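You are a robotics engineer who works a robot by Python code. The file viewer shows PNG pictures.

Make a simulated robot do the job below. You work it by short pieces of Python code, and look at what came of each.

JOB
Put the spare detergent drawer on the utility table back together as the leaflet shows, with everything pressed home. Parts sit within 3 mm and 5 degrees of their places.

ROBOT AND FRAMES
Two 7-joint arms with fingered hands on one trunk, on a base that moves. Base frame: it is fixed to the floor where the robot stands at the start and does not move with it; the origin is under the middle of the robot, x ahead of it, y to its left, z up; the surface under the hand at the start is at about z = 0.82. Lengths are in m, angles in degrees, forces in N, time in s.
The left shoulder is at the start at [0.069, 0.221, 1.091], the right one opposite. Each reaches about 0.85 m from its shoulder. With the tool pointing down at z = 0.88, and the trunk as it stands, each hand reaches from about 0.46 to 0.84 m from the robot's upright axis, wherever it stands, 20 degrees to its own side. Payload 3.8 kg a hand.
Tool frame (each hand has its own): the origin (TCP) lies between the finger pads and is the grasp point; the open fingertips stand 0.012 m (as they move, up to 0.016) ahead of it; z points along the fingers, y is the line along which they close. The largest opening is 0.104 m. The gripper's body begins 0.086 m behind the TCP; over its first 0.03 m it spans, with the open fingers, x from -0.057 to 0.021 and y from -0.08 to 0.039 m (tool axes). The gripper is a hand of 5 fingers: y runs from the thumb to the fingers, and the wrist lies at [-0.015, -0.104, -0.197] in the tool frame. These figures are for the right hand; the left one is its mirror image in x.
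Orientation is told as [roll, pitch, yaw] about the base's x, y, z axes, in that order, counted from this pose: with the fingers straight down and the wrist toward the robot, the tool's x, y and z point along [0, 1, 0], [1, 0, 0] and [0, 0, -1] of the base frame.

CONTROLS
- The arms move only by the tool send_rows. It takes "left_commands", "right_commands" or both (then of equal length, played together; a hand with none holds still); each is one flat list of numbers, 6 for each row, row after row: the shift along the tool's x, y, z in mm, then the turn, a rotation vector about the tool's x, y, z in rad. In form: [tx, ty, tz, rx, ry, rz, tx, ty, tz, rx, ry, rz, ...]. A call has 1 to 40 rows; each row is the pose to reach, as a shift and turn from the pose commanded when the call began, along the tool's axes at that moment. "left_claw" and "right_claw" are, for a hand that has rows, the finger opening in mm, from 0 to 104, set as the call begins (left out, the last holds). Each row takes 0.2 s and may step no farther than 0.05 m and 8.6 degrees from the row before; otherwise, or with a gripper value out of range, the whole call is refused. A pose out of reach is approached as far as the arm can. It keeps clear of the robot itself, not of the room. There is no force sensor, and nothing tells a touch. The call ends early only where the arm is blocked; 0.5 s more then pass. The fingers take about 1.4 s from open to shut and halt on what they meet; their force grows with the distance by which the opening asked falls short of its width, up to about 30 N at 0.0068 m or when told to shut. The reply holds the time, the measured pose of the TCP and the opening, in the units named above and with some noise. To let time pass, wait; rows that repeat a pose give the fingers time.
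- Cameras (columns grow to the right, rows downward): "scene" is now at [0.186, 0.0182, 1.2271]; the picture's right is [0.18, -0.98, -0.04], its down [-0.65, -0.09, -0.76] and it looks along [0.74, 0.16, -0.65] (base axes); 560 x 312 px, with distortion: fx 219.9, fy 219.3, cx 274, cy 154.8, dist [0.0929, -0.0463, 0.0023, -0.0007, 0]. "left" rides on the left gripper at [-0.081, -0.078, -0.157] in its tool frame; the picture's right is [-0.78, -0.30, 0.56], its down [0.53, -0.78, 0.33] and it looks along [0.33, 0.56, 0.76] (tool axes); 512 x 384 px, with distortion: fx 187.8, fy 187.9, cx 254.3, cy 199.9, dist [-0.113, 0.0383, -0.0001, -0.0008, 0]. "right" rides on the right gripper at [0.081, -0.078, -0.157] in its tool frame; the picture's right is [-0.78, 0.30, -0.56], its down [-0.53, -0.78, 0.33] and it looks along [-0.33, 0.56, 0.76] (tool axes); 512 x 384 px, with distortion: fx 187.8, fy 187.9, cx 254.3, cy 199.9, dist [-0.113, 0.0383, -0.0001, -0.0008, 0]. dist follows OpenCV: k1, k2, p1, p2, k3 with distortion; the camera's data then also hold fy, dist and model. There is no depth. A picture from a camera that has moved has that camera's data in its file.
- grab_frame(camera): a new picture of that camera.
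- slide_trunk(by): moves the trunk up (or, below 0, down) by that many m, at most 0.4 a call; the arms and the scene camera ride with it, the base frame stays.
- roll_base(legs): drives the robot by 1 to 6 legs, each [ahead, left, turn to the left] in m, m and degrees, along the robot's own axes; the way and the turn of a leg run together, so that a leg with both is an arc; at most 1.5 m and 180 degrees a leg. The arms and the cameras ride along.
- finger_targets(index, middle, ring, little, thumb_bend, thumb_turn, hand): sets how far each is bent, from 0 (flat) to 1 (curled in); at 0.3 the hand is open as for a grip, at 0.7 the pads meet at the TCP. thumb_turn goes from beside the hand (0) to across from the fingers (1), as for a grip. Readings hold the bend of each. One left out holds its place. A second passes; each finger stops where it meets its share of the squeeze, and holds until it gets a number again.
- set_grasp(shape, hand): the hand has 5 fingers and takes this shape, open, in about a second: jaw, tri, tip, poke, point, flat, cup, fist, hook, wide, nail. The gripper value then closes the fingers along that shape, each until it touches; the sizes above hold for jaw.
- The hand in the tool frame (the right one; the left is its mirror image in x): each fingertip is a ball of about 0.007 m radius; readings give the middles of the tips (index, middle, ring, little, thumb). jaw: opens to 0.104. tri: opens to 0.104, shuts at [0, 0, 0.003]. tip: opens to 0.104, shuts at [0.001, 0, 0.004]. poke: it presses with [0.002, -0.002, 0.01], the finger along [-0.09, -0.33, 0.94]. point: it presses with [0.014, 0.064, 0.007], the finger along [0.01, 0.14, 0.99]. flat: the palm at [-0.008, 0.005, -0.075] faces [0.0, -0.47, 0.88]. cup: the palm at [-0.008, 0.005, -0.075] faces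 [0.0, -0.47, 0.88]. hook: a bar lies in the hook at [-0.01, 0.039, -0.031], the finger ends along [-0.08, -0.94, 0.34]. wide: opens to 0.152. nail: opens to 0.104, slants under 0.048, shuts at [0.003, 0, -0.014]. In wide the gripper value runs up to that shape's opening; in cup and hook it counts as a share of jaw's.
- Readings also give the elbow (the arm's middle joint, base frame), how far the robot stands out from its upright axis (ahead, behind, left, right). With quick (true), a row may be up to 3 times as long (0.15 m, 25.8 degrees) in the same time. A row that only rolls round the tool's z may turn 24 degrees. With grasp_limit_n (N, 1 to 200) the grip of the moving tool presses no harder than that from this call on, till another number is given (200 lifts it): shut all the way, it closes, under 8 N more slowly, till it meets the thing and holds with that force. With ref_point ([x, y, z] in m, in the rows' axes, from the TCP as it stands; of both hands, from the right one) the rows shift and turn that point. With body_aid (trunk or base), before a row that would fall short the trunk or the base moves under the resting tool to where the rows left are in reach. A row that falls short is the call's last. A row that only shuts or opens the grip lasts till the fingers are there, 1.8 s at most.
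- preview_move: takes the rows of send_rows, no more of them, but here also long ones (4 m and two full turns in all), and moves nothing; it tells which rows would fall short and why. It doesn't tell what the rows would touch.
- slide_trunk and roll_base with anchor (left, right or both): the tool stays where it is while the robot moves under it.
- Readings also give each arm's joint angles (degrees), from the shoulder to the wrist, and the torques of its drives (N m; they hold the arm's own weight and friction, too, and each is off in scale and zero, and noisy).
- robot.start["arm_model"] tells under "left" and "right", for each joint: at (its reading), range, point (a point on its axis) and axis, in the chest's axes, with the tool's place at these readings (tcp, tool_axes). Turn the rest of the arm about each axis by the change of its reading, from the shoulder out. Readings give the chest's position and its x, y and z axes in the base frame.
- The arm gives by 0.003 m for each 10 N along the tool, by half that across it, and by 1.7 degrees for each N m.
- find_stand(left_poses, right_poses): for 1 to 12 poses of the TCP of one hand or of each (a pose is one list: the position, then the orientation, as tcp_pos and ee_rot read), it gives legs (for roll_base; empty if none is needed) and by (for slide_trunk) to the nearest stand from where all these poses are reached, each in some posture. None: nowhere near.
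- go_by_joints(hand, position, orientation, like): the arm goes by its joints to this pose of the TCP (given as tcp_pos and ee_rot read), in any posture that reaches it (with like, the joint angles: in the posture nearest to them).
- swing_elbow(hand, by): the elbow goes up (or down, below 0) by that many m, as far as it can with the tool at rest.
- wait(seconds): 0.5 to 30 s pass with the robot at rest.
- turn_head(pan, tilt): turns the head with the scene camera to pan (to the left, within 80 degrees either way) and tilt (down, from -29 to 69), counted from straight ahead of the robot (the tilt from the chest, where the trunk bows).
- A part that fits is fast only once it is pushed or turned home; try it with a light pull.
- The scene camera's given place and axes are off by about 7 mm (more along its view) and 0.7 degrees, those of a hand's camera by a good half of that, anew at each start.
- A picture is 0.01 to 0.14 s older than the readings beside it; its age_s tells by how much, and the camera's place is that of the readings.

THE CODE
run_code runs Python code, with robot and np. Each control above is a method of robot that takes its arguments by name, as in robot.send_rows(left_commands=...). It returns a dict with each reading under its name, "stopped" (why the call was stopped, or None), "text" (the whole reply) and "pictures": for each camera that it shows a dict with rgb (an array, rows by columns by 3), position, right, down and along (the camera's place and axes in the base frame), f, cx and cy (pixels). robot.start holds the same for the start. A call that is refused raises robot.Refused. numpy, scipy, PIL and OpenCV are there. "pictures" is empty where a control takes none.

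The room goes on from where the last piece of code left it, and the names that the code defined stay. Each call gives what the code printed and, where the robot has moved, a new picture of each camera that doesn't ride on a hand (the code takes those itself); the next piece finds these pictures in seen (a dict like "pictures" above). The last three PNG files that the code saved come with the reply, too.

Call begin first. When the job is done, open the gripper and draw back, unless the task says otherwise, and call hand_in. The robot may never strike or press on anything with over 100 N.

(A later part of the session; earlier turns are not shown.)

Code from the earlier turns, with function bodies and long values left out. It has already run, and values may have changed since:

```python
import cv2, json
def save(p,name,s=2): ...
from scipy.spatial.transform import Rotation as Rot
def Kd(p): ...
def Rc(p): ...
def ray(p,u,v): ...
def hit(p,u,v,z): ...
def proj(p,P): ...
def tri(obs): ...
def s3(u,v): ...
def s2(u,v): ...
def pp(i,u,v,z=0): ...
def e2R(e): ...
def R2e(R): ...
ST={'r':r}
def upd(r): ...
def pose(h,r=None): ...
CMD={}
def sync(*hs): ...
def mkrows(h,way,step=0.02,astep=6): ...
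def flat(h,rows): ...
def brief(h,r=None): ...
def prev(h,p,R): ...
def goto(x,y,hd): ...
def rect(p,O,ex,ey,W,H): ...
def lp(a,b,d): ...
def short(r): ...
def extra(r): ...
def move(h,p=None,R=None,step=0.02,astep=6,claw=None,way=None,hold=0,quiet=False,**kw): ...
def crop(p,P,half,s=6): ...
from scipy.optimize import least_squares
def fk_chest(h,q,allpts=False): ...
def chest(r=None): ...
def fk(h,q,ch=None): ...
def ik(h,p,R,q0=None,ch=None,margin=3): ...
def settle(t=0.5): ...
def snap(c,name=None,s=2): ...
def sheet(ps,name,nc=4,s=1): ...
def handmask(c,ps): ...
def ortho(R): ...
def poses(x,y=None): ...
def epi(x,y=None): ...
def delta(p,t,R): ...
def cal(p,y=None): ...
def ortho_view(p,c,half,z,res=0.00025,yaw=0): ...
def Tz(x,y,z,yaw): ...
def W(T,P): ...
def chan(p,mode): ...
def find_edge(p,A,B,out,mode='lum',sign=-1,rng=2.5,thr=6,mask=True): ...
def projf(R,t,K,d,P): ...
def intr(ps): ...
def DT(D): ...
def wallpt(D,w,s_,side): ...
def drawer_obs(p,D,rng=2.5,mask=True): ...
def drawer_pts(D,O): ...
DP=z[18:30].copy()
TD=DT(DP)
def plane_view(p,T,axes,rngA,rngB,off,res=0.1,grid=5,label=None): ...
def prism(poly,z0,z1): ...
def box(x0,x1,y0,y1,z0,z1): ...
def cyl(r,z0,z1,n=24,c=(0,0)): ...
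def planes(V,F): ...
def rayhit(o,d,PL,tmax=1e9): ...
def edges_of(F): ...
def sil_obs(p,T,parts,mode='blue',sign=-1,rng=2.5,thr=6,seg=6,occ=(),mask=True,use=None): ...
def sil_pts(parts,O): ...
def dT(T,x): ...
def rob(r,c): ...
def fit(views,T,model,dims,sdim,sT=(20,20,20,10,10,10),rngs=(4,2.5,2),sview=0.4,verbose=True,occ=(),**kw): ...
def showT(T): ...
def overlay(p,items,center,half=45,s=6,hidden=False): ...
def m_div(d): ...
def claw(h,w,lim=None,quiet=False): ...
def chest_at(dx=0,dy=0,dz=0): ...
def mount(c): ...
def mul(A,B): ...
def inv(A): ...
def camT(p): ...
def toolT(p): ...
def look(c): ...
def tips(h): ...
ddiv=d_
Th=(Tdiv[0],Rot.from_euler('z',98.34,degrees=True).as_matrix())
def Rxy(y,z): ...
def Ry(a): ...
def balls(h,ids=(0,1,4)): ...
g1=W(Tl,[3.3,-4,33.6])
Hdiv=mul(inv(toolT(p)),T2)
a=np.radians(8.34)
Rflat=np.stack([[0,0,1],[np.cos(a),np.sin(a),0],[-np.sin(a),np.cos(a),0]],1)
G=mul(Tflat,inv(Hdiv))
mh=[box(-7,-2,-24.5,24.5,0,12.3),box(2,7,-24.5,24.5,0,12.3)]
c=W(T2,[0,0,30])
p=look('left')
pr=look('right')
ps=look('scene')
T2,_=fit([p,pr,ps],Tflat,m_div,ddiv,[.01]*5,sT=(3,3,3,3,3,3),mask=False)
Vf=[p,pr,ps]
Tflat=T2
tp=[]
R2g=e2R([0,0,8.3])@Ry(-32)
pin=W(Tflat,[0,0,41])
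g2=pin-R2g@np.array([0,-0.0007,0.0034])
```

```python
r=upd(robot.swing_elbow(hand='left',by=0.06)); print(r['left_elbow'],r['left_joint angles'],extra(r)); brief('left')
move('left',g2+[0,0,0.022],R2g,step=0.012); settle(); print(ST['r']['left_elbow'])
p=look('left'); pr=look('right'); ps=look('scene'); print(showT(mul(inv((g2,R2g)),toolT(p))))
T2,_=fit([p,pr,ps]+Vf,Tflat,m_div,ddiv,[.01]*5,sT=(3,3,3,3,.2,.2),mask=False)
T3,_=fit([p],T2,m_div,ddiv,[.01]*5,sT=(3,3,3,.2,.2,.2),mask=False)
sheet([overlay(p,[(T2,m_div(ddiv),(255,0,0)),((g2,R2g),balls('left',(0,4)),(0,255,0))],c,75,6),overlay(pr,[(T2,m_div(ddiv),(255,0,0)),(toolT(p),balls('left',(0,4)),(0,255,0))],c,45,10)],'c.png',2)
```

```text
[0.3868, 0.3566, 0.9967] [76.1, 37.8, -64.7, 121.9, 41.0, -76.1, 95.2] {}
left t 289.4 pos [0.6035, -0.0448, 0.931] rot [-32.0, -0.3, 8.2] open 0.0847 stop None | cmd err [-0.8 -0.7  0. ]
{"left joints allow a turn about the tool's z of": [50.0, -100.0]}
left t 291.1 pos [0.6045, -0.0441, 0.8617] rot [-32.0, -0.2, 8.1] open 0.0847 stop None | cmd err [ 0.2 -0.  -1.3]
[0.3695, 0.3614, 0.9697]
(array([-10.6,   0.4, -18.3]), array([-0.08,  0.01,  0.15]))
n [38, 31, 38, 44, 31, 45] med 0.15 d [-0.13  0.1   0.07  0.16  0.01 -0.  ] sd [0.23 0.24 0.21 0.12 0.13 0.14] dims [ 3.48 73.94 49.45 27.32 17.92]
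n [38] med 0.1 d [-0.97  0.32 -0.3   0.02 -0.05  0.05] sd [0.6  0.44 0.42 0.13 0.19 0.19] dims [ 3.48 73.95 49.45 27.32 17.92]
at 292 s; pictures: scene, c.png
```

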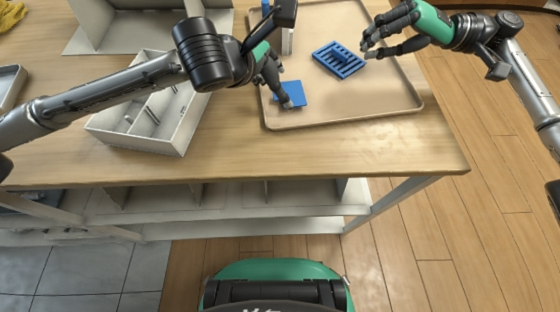

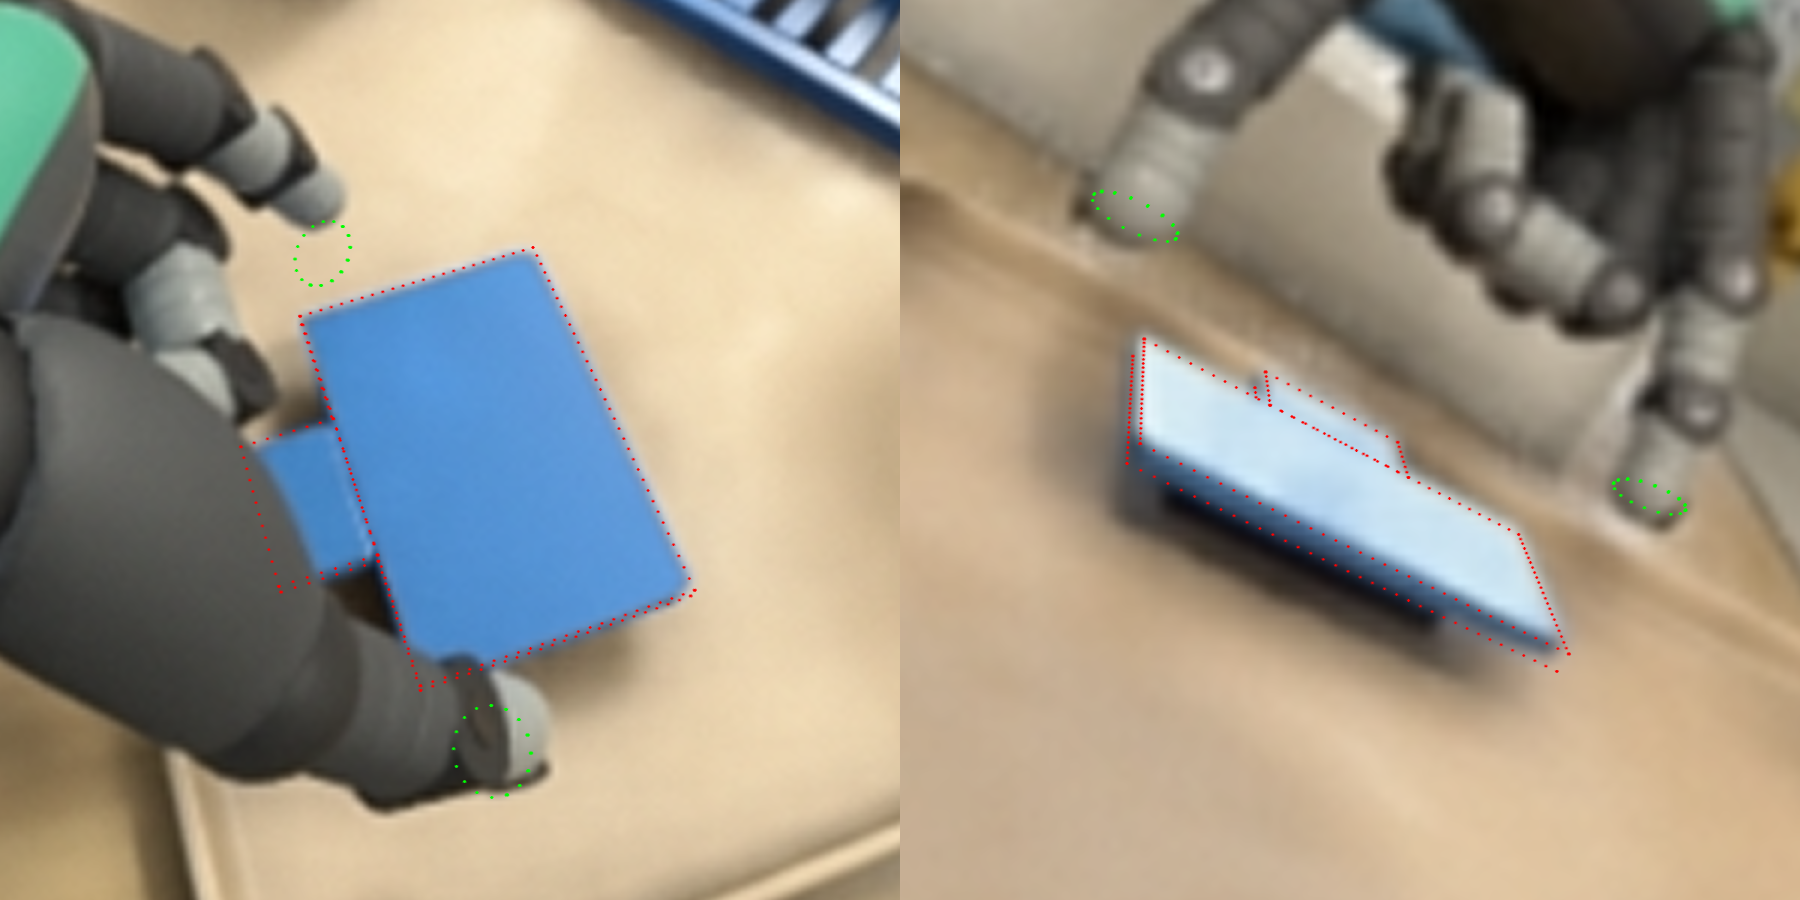

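```python
move('left',g2,R2g,step=0.005,claw=81); settle()
p=look('left'); pr=look('right'); print(showT(mul(inv(Tflat),toolT(p))),ST['r']['left_fingertips'])
T3,_=fit([p,pr],T2,m_div,ddiv,[.01]*5,sT=(3,3,3,2,2,2),mask=False)
sheet([overlay(p,[(T2,m_div(ddiv),(255,0,0))],c,75,6),overlay(pr,[(T2,m_div(ddiv),(255,0,0)),(toolT(p),balls('left',(0,4)),(0,255,0))],c,45,10)],'c.png',2)
```

```text
{"left joints allow a turn about the tool's z of": [60.0, -100.0]}
left t 292.9 pos [0.6047, -0.0438, 0.8418] rot [-32.0, -0.2, 8.2] open 0.0801 stop None | cmd err [0.4 0.3 0.8]
(array([ 3.7,  0.4, 43. ]), array([-179.93,  -57.2 ,  179.41])) [[0.0002, 0.0469, 0.0038], [0.0073, -0.0044, -0.0474], [0.0255, -0.0063, -0.0553], [0.0362, -0.0078, -0.0619], [0.0009, -0.0488, 0.0032]]
n [40, 31] med 0.1 d [ 0.47 -0.38 -0.56  0.07  0.02  0.03] sd [0.36 0.34 0.39 0.16 0.25 0.27] dims [ 3.48 73.95 49.45 27.32 17.92]
at 293 s; pictures: scene, c.png
```

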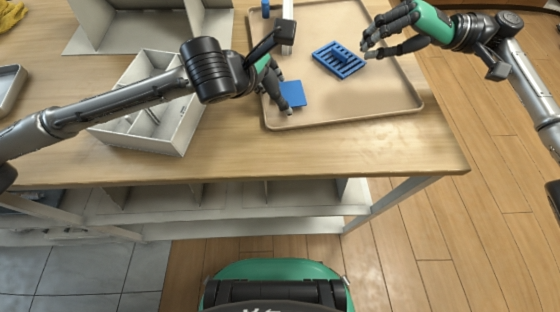

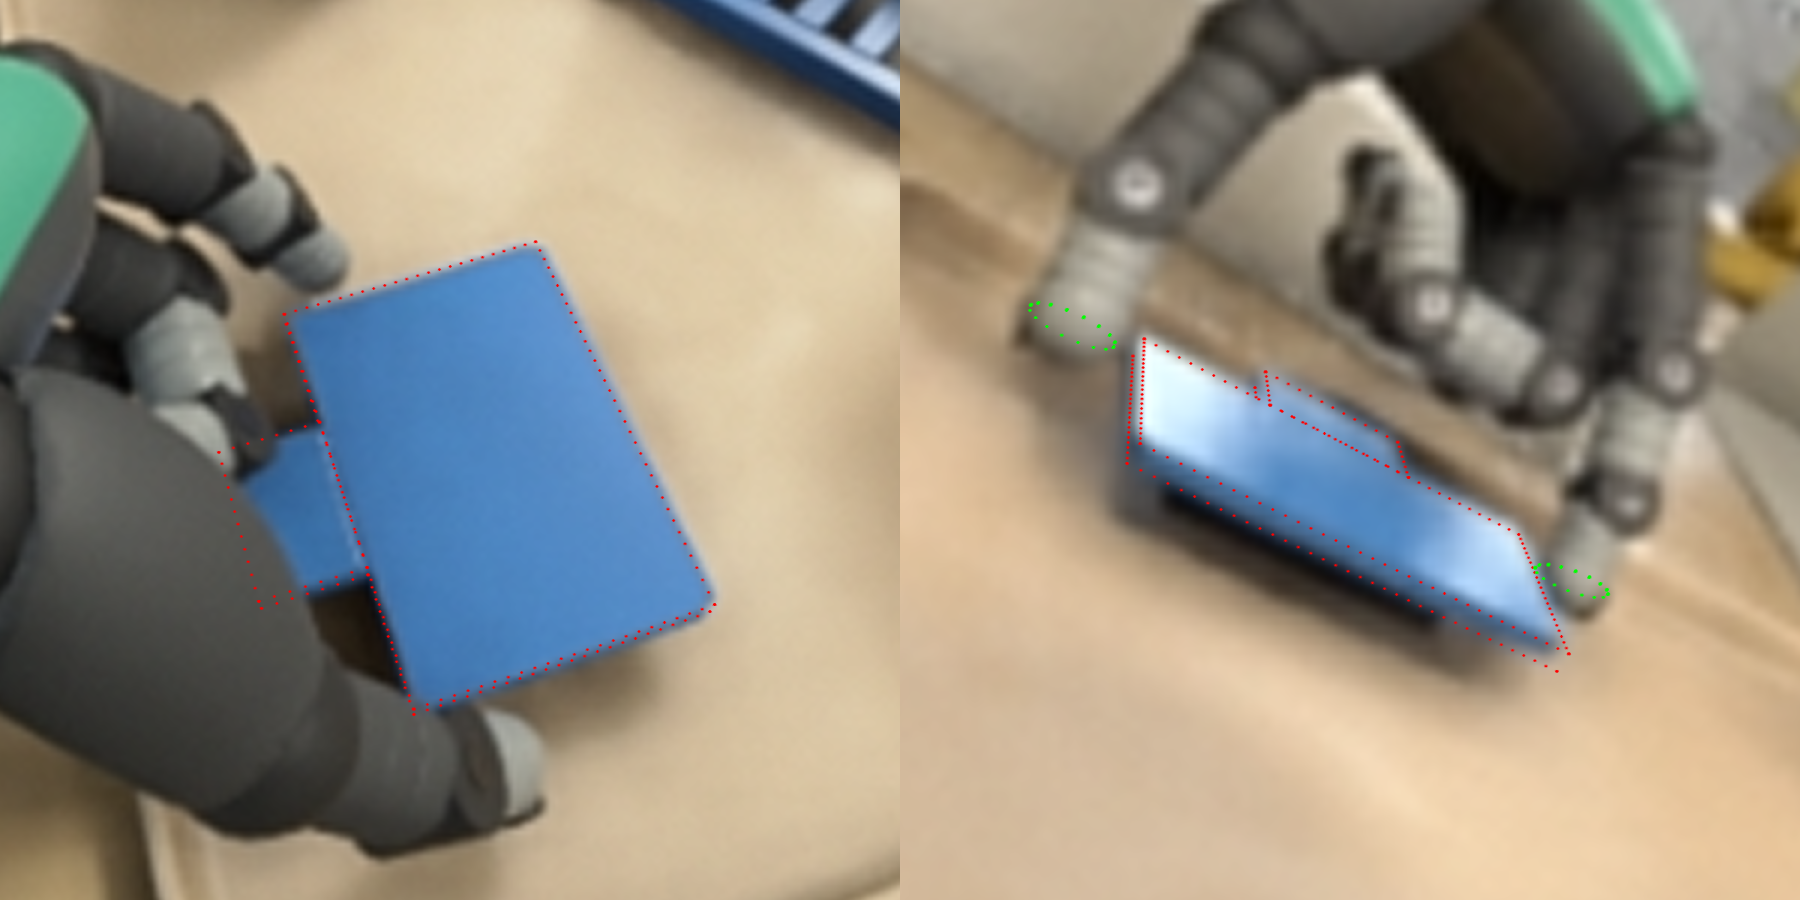

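```python
claw('left',0,lim=6); settle(1.0)
p=look('left'); pr=look('right')
T3,_=fit([p,pr],T2,m_div,ddiv,[.01]*5,sT=(3,3,3,3,3,3),mask=False); Hdiv=mul(inv(toolT(p)),T3); print(showT(Hdiv))
move('left',g2+[0,0,0.004],R2g,step=0.0015); settle(2); print(ST['r']['left_opening'],ST['r']['left_fingertips'])
p=look('left'); pr=look('right')
T3,_=fit([p,pr],mul(toolT(p),Hdiv),m_div,ddiv,[.01]*5,sT=(3,3,3,3,10,3),mask=False,rngs=(6,3,2))
sheet([overlay(p,[(T3,m_div(ddiv),(255,0,0))],c,75,6),overlay(pr,[(T3,m_div(ddiv),(255,0,0)),(toolT(p),balls('left',(0,4)),(0,255,0))],c,45,10)],'c.png',2)
```

```text
tip 0 0.0721 [0.43, 0.98, 1.0, 1.0, 0.42, 1.0] [[0.1, 41.9, 3.7], [8.2, -4.2, -54.4], [25.1, -6.7, -62.4], [35.9, -7.1, -68.2], [0.4, -42.9, 3.6]]
n [39, 32] med 0.12 d [ 0.72 -0.31 -0.89  0.17  0.11  0.03] sd [0.36 0.35 0.39 0.17 0.26 0.28] dims [ 3.48 73.95 49.45 27.32 17.92]
(array([-35. ,   0.1,  26.4]), array([179.44,  57.11, 178.9 ]))
{"left joints allow a turn about the tool's z of": [50.0, -100.0]}
left t 296.8 pos [0.6023, -0.0435, 0.844] rot [-32.0, -0.2, 8.2] open 0.0709 stop None | cmd err [-2.   0.6 -1. ]
0.0709 [[0.0001, 0.0419, 0.0037], [0.0084, -0.0035, -0.0588], [0.0244, -0.004, -0.0648], [0.0366, -0.0047, -0.0703], [-0.0019, -0.0426, 0.0033]]
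n [40, 32] med 0.13 d [-0.93  0.22  0.02 -0.16  1.6   0.07] sd [0.36 0.35 0.39 0.17 0.25 0.28] dims [ 3.48 73.95 49.45 27.32 17.92]
at 299 s; pictures: scene, c.png
```

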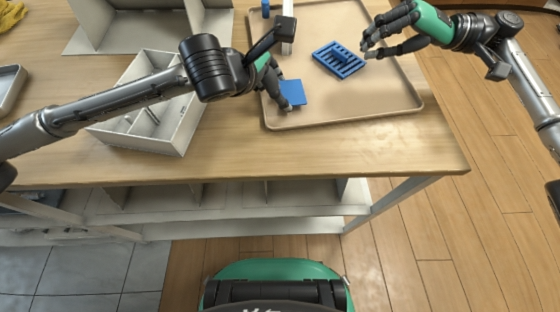

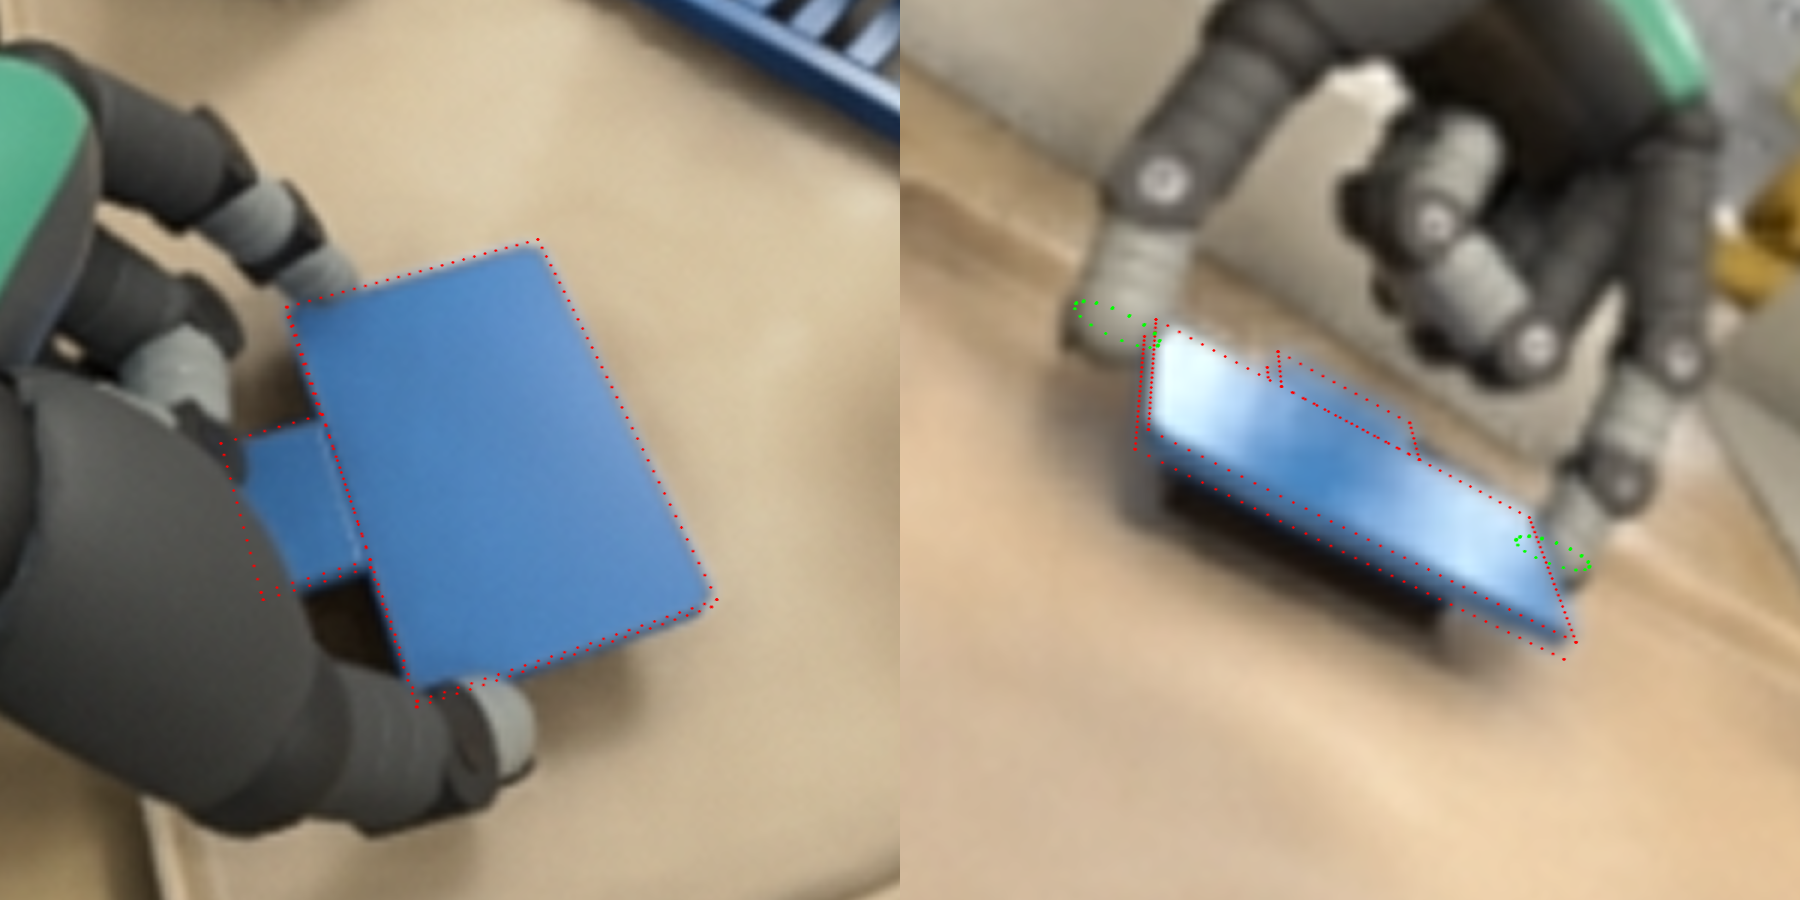

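```python
def inhand(h,H,model,dims,others=('right',),sT=(3,3,3,3,10,3),rngs=(6,3,2),**kw):
    p=look(h); vs=[p]+[look(c) for c in others]
    T,_=fit(vs,mul(toolT(p),H),model,dims,[.01]*len(dims),sT=sT,mask=False,rngs=rngs,**kw)
    return mul(inv(toolT(p)),T),T,vs
Hdiv=mul(inv(toolT(p)),T3); print(showT(Hdiv))
move('left',g2+[0,0,0.02],R2g,step=0.004)
for i in range(2):
    settle(3); Hdiv,T3,vs=inhand('left',Hdiv,m_div,ddiv); print(showT(Hdiv),ST['r']['left_opening'],ST['r']['left_fingertips'])
c=W(T3,[0,0,30])
sheet([overlay(vs[0],[(T3,m_div(ddiv),(255,0,0))],c,75,6),overlay(vs[1],[(T3,m_div(ddiv),(255,0,0))],c,45,10)],'c.png',2)
```

```text
(array([-34.5,   0.4,  27.1]), array([179.2 ,  55.51, 178.81]))
{"left joints allow a turn about the tool's z of": [50.0, -100.0]}
left t 299.9 pos [0.6048, -0.044, 0.8616] rot [-32.0, -0.2, 8.2] open 0.0708 stop None | cmd err [0.5 0.1 0.6]
n [40, 27] med 0.1 d [-0.19 -0.83  0.55 -0.66  0.31  0.12] sd [0.35 0.36 0.39 0.17 0.27 0.29] dims [ 3.48 73.95 49.45 27.32 17.92]
(array([-33.9,  -0.5,  27. ]), array([178.37,  55.2 , 178.6 ])) 0.0696 [[0.0001, 0.0419, 0.0037], [0.0084, -0.0035, -0.0588], [0.0244, -0.004, -0.0648], [0.0366, -0.0047, -0.0703], [0.0001, -0.0433, 0.0025]]
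n [40, 27] med 0.12 d [ 0.32  0.13 -0.11  0.25 -0.22  0.27] sd [0.35 0.36 0.39 0.17 0.26 0.28] dims [ 3.48 73.95 49.45 27.32 17.92]
(array([-34.2,  -0.3,  26.8]), array([178.22,  55.41, 178.12])) 0.0694 [[0.0001, 0.0419, 0.0037], [0.0084, -0.0035, -0.0588], [0.0244, -0.004, -0.0648], [0.0366, -0.0047, -0.0703], [0.0001, -0.0433, 0.0025]]
at 306 s; pictures: scene, c.png
```

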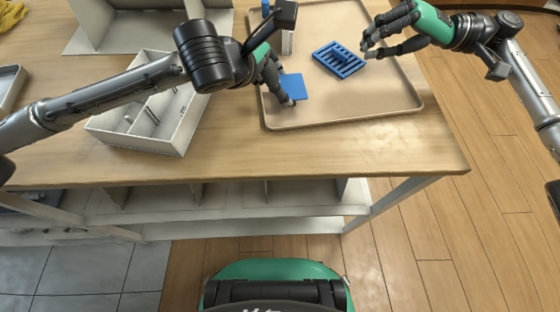

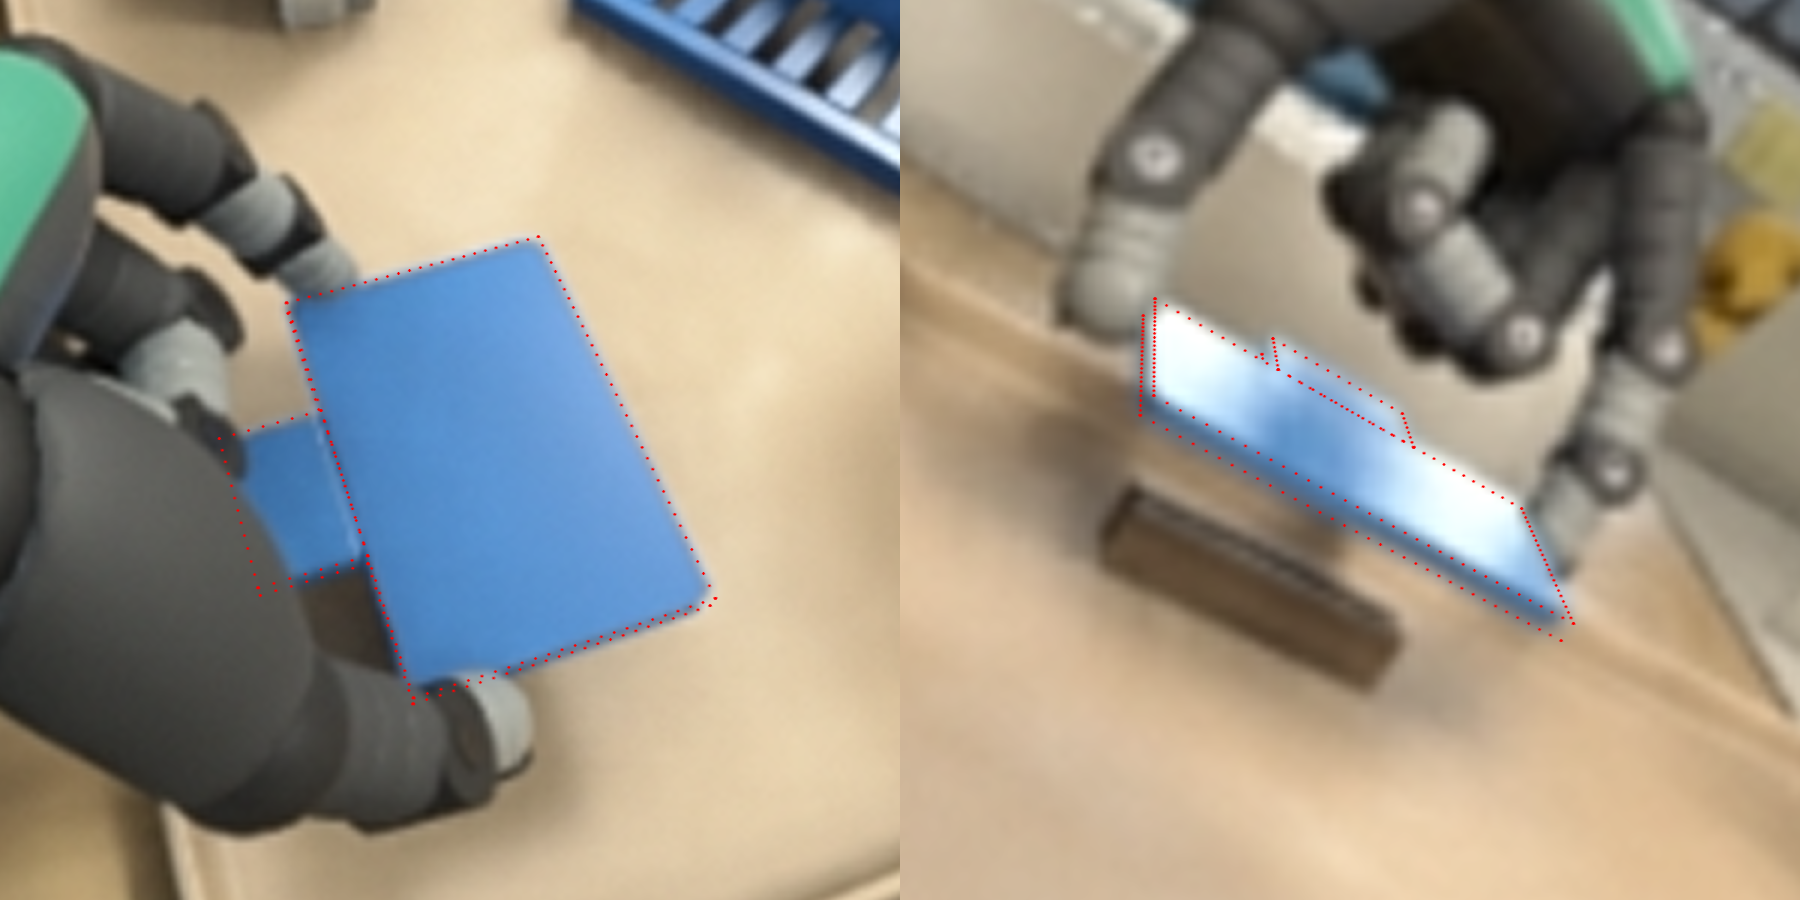

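```python
move('right',[0.62,-0.30,0.98],[0,-40,80],step=0.025)
Tseat=(W(TD,[-45.2,-39.3,-52]),TD[1]@Rot.from_euler('z',180,degrees=True).as_matrix())
def up(T,dz): return (T[0]+[0,0,dz],T[1])
G=mul(up(Tseat,0.052+0.025),inv(Hdiv)); print(G[0],R2e(G[1]))
move('left',g2+[0,0,0.09],R2g,step=0.008)
print(prev('left',[0.62,0.0,0.95],G[1])[:300]); print(prev('left',G[0],G[1])[:300])
```

```text
{"right joints allow a turn about the tool's z of": [250.0, -90.0]}
right t 307.6 pos [0.6189, -0.3015, 0.9797] rot [-0.3, -40.1, 80.1] open 0.0096 stop None | cmd err [-1.1 -1.5 -0.3]
[0.5268 0.1821 0.9429] [  55.4287   -0.2293 -102.0814]
{"left joints allow a turn about the tool's z of": [60.0, -90.0]}
left t 309.8 pos [0.6032, -0.0444, 0.9308] rot [-32.0, -0.2, 8.1] open 0.069 stop None | cmd err [-1.1 -0.3 -0.2]
every row is in reach
left fingertips at the last pose, as now bent (base frame): [[0.614, -0.042, 0.95], [0.577, 0.013, 0.991], [0.582, 0.013, 1.008], [0.585, 0.013, 1.021], [0.63, 0.042, 0.948]]
every row is in reach
left fingertips at the last pose, as now bent (base frame): [[0.521, 0.14, 0.942], [0.484, 0.195, 0.984], [0.489, 0.195, 1.001], [0.491, 0.195, 1.014], [0.537, 0.224, 0.941]]
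at 310 s; pictures: scene
```

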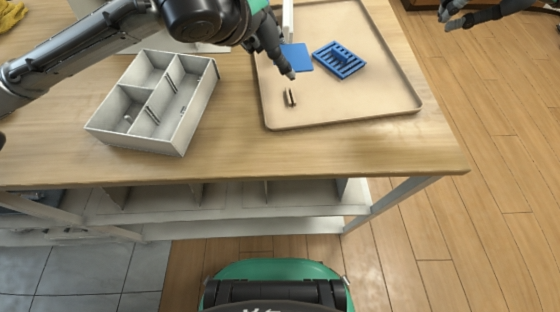

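```python
move('left',[0.62,-0.03,0.935],G[1],step=0.01,astep=4); settle(); print(ST['r']['left_elbow'],ST['r']['left_joint angles'])
Hdiv,T3,vs=inhand('left',Hdiv,m_div,ddiv); print(showT(Hdiv),ST['r']['left_opening'],ST['r']['left_fingertips'])
c=W(T3,[0,0,30])
sheet([overlay(vs[0],[(T3,m_div(ddiv),(255,0,0))],c,75,6),overlay(vs[1],[(T3,m_div(ddiv),(255,0,0))],c,45,10)],'c.png',2)
```

```text
{"left joints allow a turn about the tool's z of": [220.0, -160.0]}
left t 316.9 pos [0.6213, -0.031, 0.9358] rot [55.4, -0.3, -101.9] open 0.0709 stop None | cmd err [ 1.3 -1.   0.8]
[0.3663, 0.4045, 1.1021] [106.0, 50.6, -100.1, 123.7, 49.0, -26.2, -22.4]
n [34, 16] med 0.1 d [ 0.85  0.06 -0.46  0.48 -1.73 -0.48] sd [0.43 0.44 0.39 0.21 0.51 0.31] dims [ 3.48 73.95 49.45 27.32 17.92]
(array([-35.1,  -0.3,  26.3]), array([179.36,  57.15, 178.91])) 0.0709 [[-0.0003, 0.0418, 0.0044], [0.0084, -0.0035, -0.0588], [0.0244, -0.004, -0.0648], [0.0366, -0.0047, -0.0703], [-0.0012, -0.0428, 0.0029]]
at 317 s; pictures: scene, c.png
```

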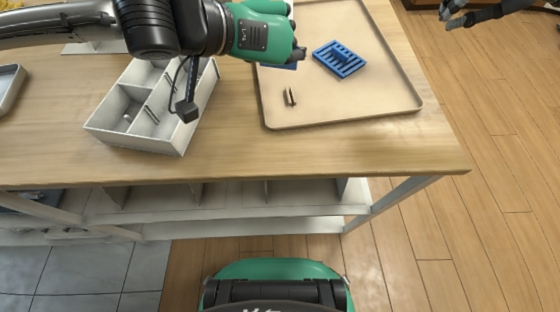

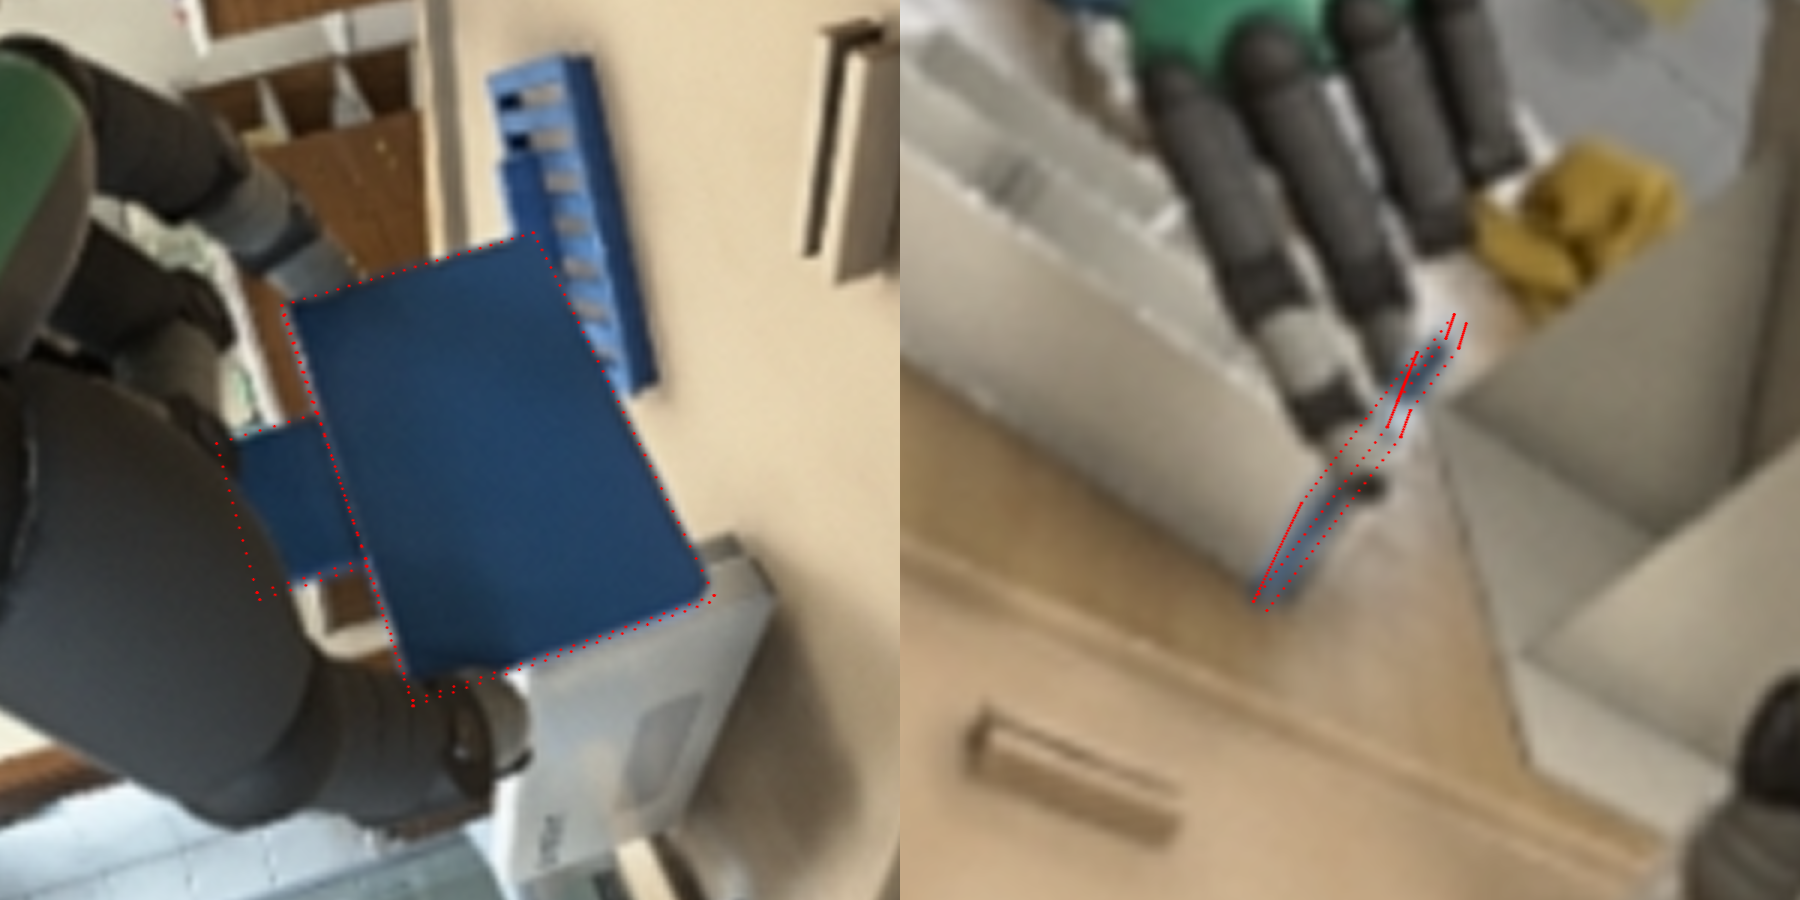

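```python
def shiftcam(p,y):
    t,R=camT(p); R2=R@Rot.from_rotvec(y[3:]*1e-3).as_matrix()
    return dict(p,position=t+R@y[:3]*1e-3,right=R2[:,0],down=R2[:,1],along=R2[:,2])
def loc(p,sig=(.8,.8,.8,1.5,1.5,1.5),verbose=True,mask=True,D=None):
    D=DP if D is None else D; chan(p,'b'); y=np.zeros(6)
    for rng in (2.5,1.5):
        O=drawer_obs(shiftcam(p,y),D,rng,mask)
        if len(O)<4: return p
        P=drawer_pts(D,O)
        f=lambda y:((proj(shiftcam(p,y),P)-O[:,3:5])*O[:,5:7]).sum(1)+D[11]
        y=least_squares(lambda y:np.r_[rob(f(y),.25)/0.25,y/np.array(sig)],y).x
    if verbose: print('loc',p['cam'],len(O),'in',int((abs(f(y))<.3).sum()),'med',round(np.median(abs(f(y))),2),np.round(y,1))
    return shiftcam(p,y)
def m_drawer():
    t=1.25; parts=[box(-110,110,77.4,80,-54,0),box(-110,110,-80,-77.4,-54,0),box(-108,108,-t,t,-52,0),box(-110,-107.5,-78,78,-54,0),box(107.2,110,-84,84,-54,0),box(-t,t,0,78,-52,0)]
    for u in (-45.2,45):
        for sg in (-1,1):
            a,b=sorted((u+sg*2.25,u+sg*5))
            parts+=[box(a,b,-77.4,-72.5,-52,0),box(a,b,-6.2,-t,-52,0)]
    return parts
MD=m_drawer()
def tcp_for_cam(c,campos,R): return np.array(campos)-R@mount(c)[0]
G=mul(up(Tseat,0.052+0.015),inv(Hdiv))
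move('left',way=[([0.60,0.02,0.95],G[1]),(G[0]+[0,0,0.015],G[1]),G],step=0.012); print(ST['r']['left_elbow'],ST['r']['left_joint angles'])
Ro=e2R([0,-48,79]); po=tcp_for_cam('right',W(TD,[-48,-265,95]),Ro); print(po,prev('right',po,Ro)[:150])
```

```text
{"left joints allow a turn about the tool's z of": [110.0, -30.0]}
left t 322.1 pos [0.5252, 0.1828, 0.9326] rot [56.9, 0.4, -101.5] open 0.0693 stop None | cmd err [-1.1  0.9 -0.7]
[0.1105, 0.4877, 1.0697] [114.9, 105.4, -109.8, 141.6, 114.0, -28.9, -104.9]
[0.5944 0.1115 0.9201] every row is in reach
right fingertips at the last pose, as now bent (base frame): [[0.588, 0.124, 0.926], [0.605, 0.12, 0.926], [0.61, 0.061, 0.952],
at 322 s; pictures: scene
```

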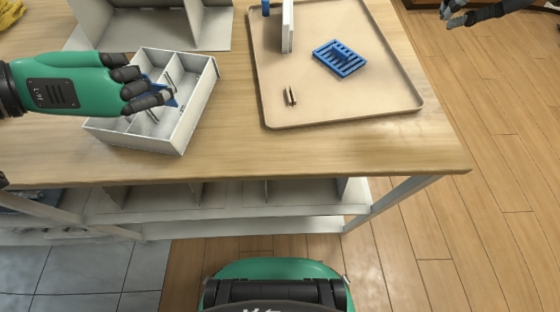

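```python
move('right',way=[([0.62,-0.10,0.98],Ro),(po,Ro)],step=0.02); settle(); print(ST['r']['right_elbow'])
upd(robot.turn_head(pan=25,tilt=48)); settle()
def rel(h,H,model,dims,Tgoal,cams,sT=(3,3,3,3,3,3),rngs=(4,2.5,2),sview=0.25,name='c.png',cen=(0,0,20),halves=None,extra_items=(),**kw):
    raw=[look(c) for c in cams]; vs=[loc(p) for p in raw]
    T,_=fit(vs,mul(toolT(vs[0]),H),model,dims,[.01]*len(dims),sT=sT,mask=False,rngs=rngs,sview=sview,**kw)
    print('part in goal frame',showT(mul(inv(Tgoal),T)))
    c=W(T,cen); ims=[]
    for v in vs:
        hf={'scene':30}.get(v['cam'],50 if v['cam']!=h else 75) if halves is None else halves[len(ims)]
        ims.append(overlay(v,[(TD,MD,(0,255,0)),(T,model(dims),(255,0,0))]+list(extra_items),c,hf,int(round(450/hf))))
    ims=[cv2.resize(i,(900,900)) for i in ims]
    sheet(ims,name,2)
    return T,vs
T3,vs=rel('left',Hdiv,m_div,ddiv,Tseat,['left','right','scene'])
```

```text
{"right joints allow a turn about the tool's z of": [10.0, -150.0]}
right t 327.0 pos [0.5944, 0.111, 0.9205] rot [-0.3, -48.1, 79.1] open 0.0096 stop None | cmd err [-0.  -0.5  0.4]
[0.3603, -0.3559, 0.9092]
loc left 53 in 49 med 0.06 [-0.2 -0.2 -0.5 -0.5  1.  -0.7]
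loc right 43 in 36 med 0.06 [-0.4  0.6 -0.9 -1.  -0.2 -0.8]
loc scene 48 in 40 med 0.06 [ 0.1 -0.2  0.3 -0.   0.4 -0. ]
n [37, 25, 13] med 0.11 d [-0.13  0.22  0.31 -0.42 -0.34 -0.29] sd [0.22 0.25 0.24 0.18 0.19 0.17] dims [ 3.48 73.95 49.45 27.32 17.92]
part in goal frame (array([ 1.4, -0.3, 67.5]), array([-0.6 , -0.55,  0.05]))
at 329 s; pictures: scene, c.png
```

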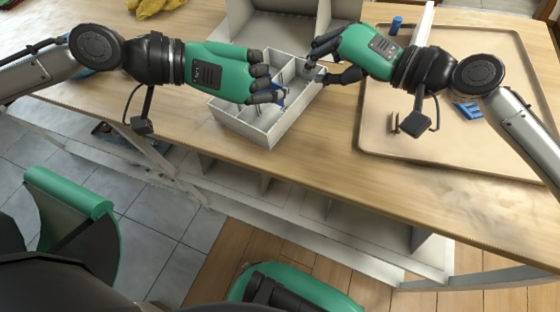

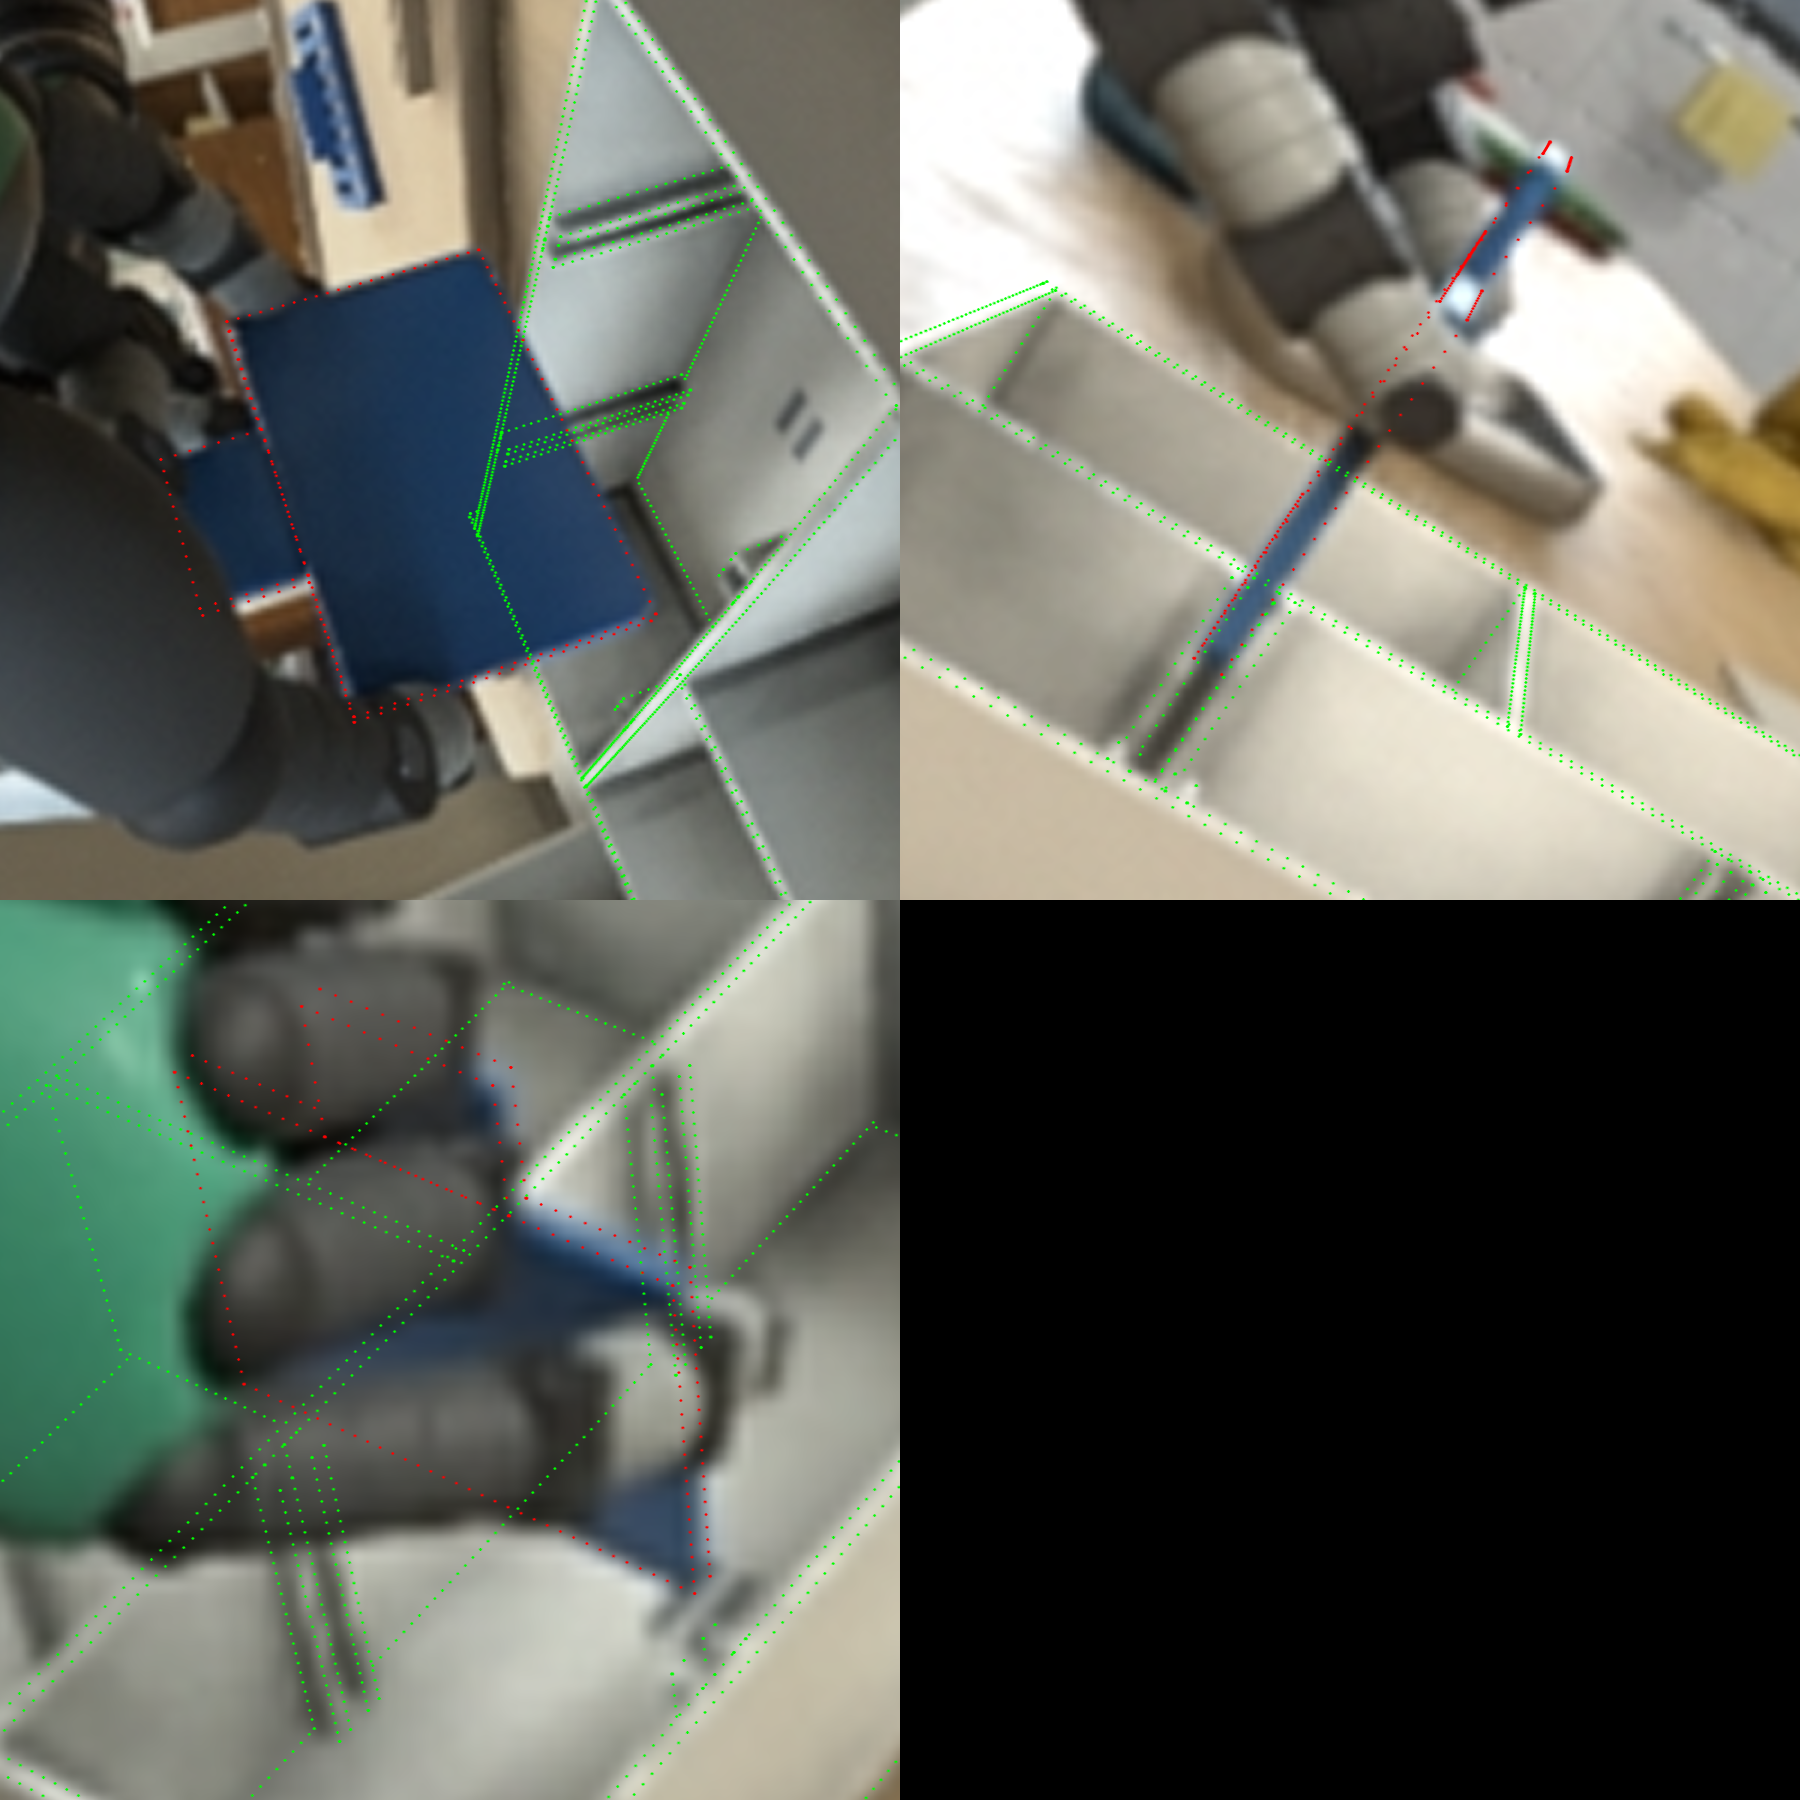

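```python
def correct(h,Tm,Tg): return mul(mul(Tg,inv(Tm)),CMD[h])
Hdiv=mul(inv(toolT(vs[0])),T3)
G=correct('left',T3,up(Tseat,0.055)); move('left',*G,step=0.003); settle()
T3,vs=rel('left',Hdiv,m_div,ddiv,Tseat,['left','right','scene'])
```

```text
{"left joints allow a turn about the tool's z of": [100.0, -40.0]}
left t 330.5 pos [0.527, 0.1823, 0.9213] rot [57.5, -0.4, -101.4] open 0.0693 stop None | cmd err [-0.3  0.5  0.4]
loc left 43 in 42 med 0.06 [-0.  -0.8 -1.3 -0.9  0.1  0.2]
loc right 41 in 37 med 0.12 [-0.4  0.4 -1.2 -0.9 -0.3 -0.9]
loc scene 48 in 42 med 0.06 [ 0.1 -0.2  0.2  0.1  0.2 -0.1]
n [38, 26, 14] med 0.13 d [-0.18  0.32 -0.23  0.52  0.04 -0.12] sd [0.22 0.26 0.25 0.22 0.19 0.17] dims [ 3.48 73.95 49.45 27.32 17.92]
part in goal frame (array([ 0.2,  0.5, 55. ]), array([ 0.75, -0.  , -0.04]))
at 331 s; pictures: scene, c.png
```

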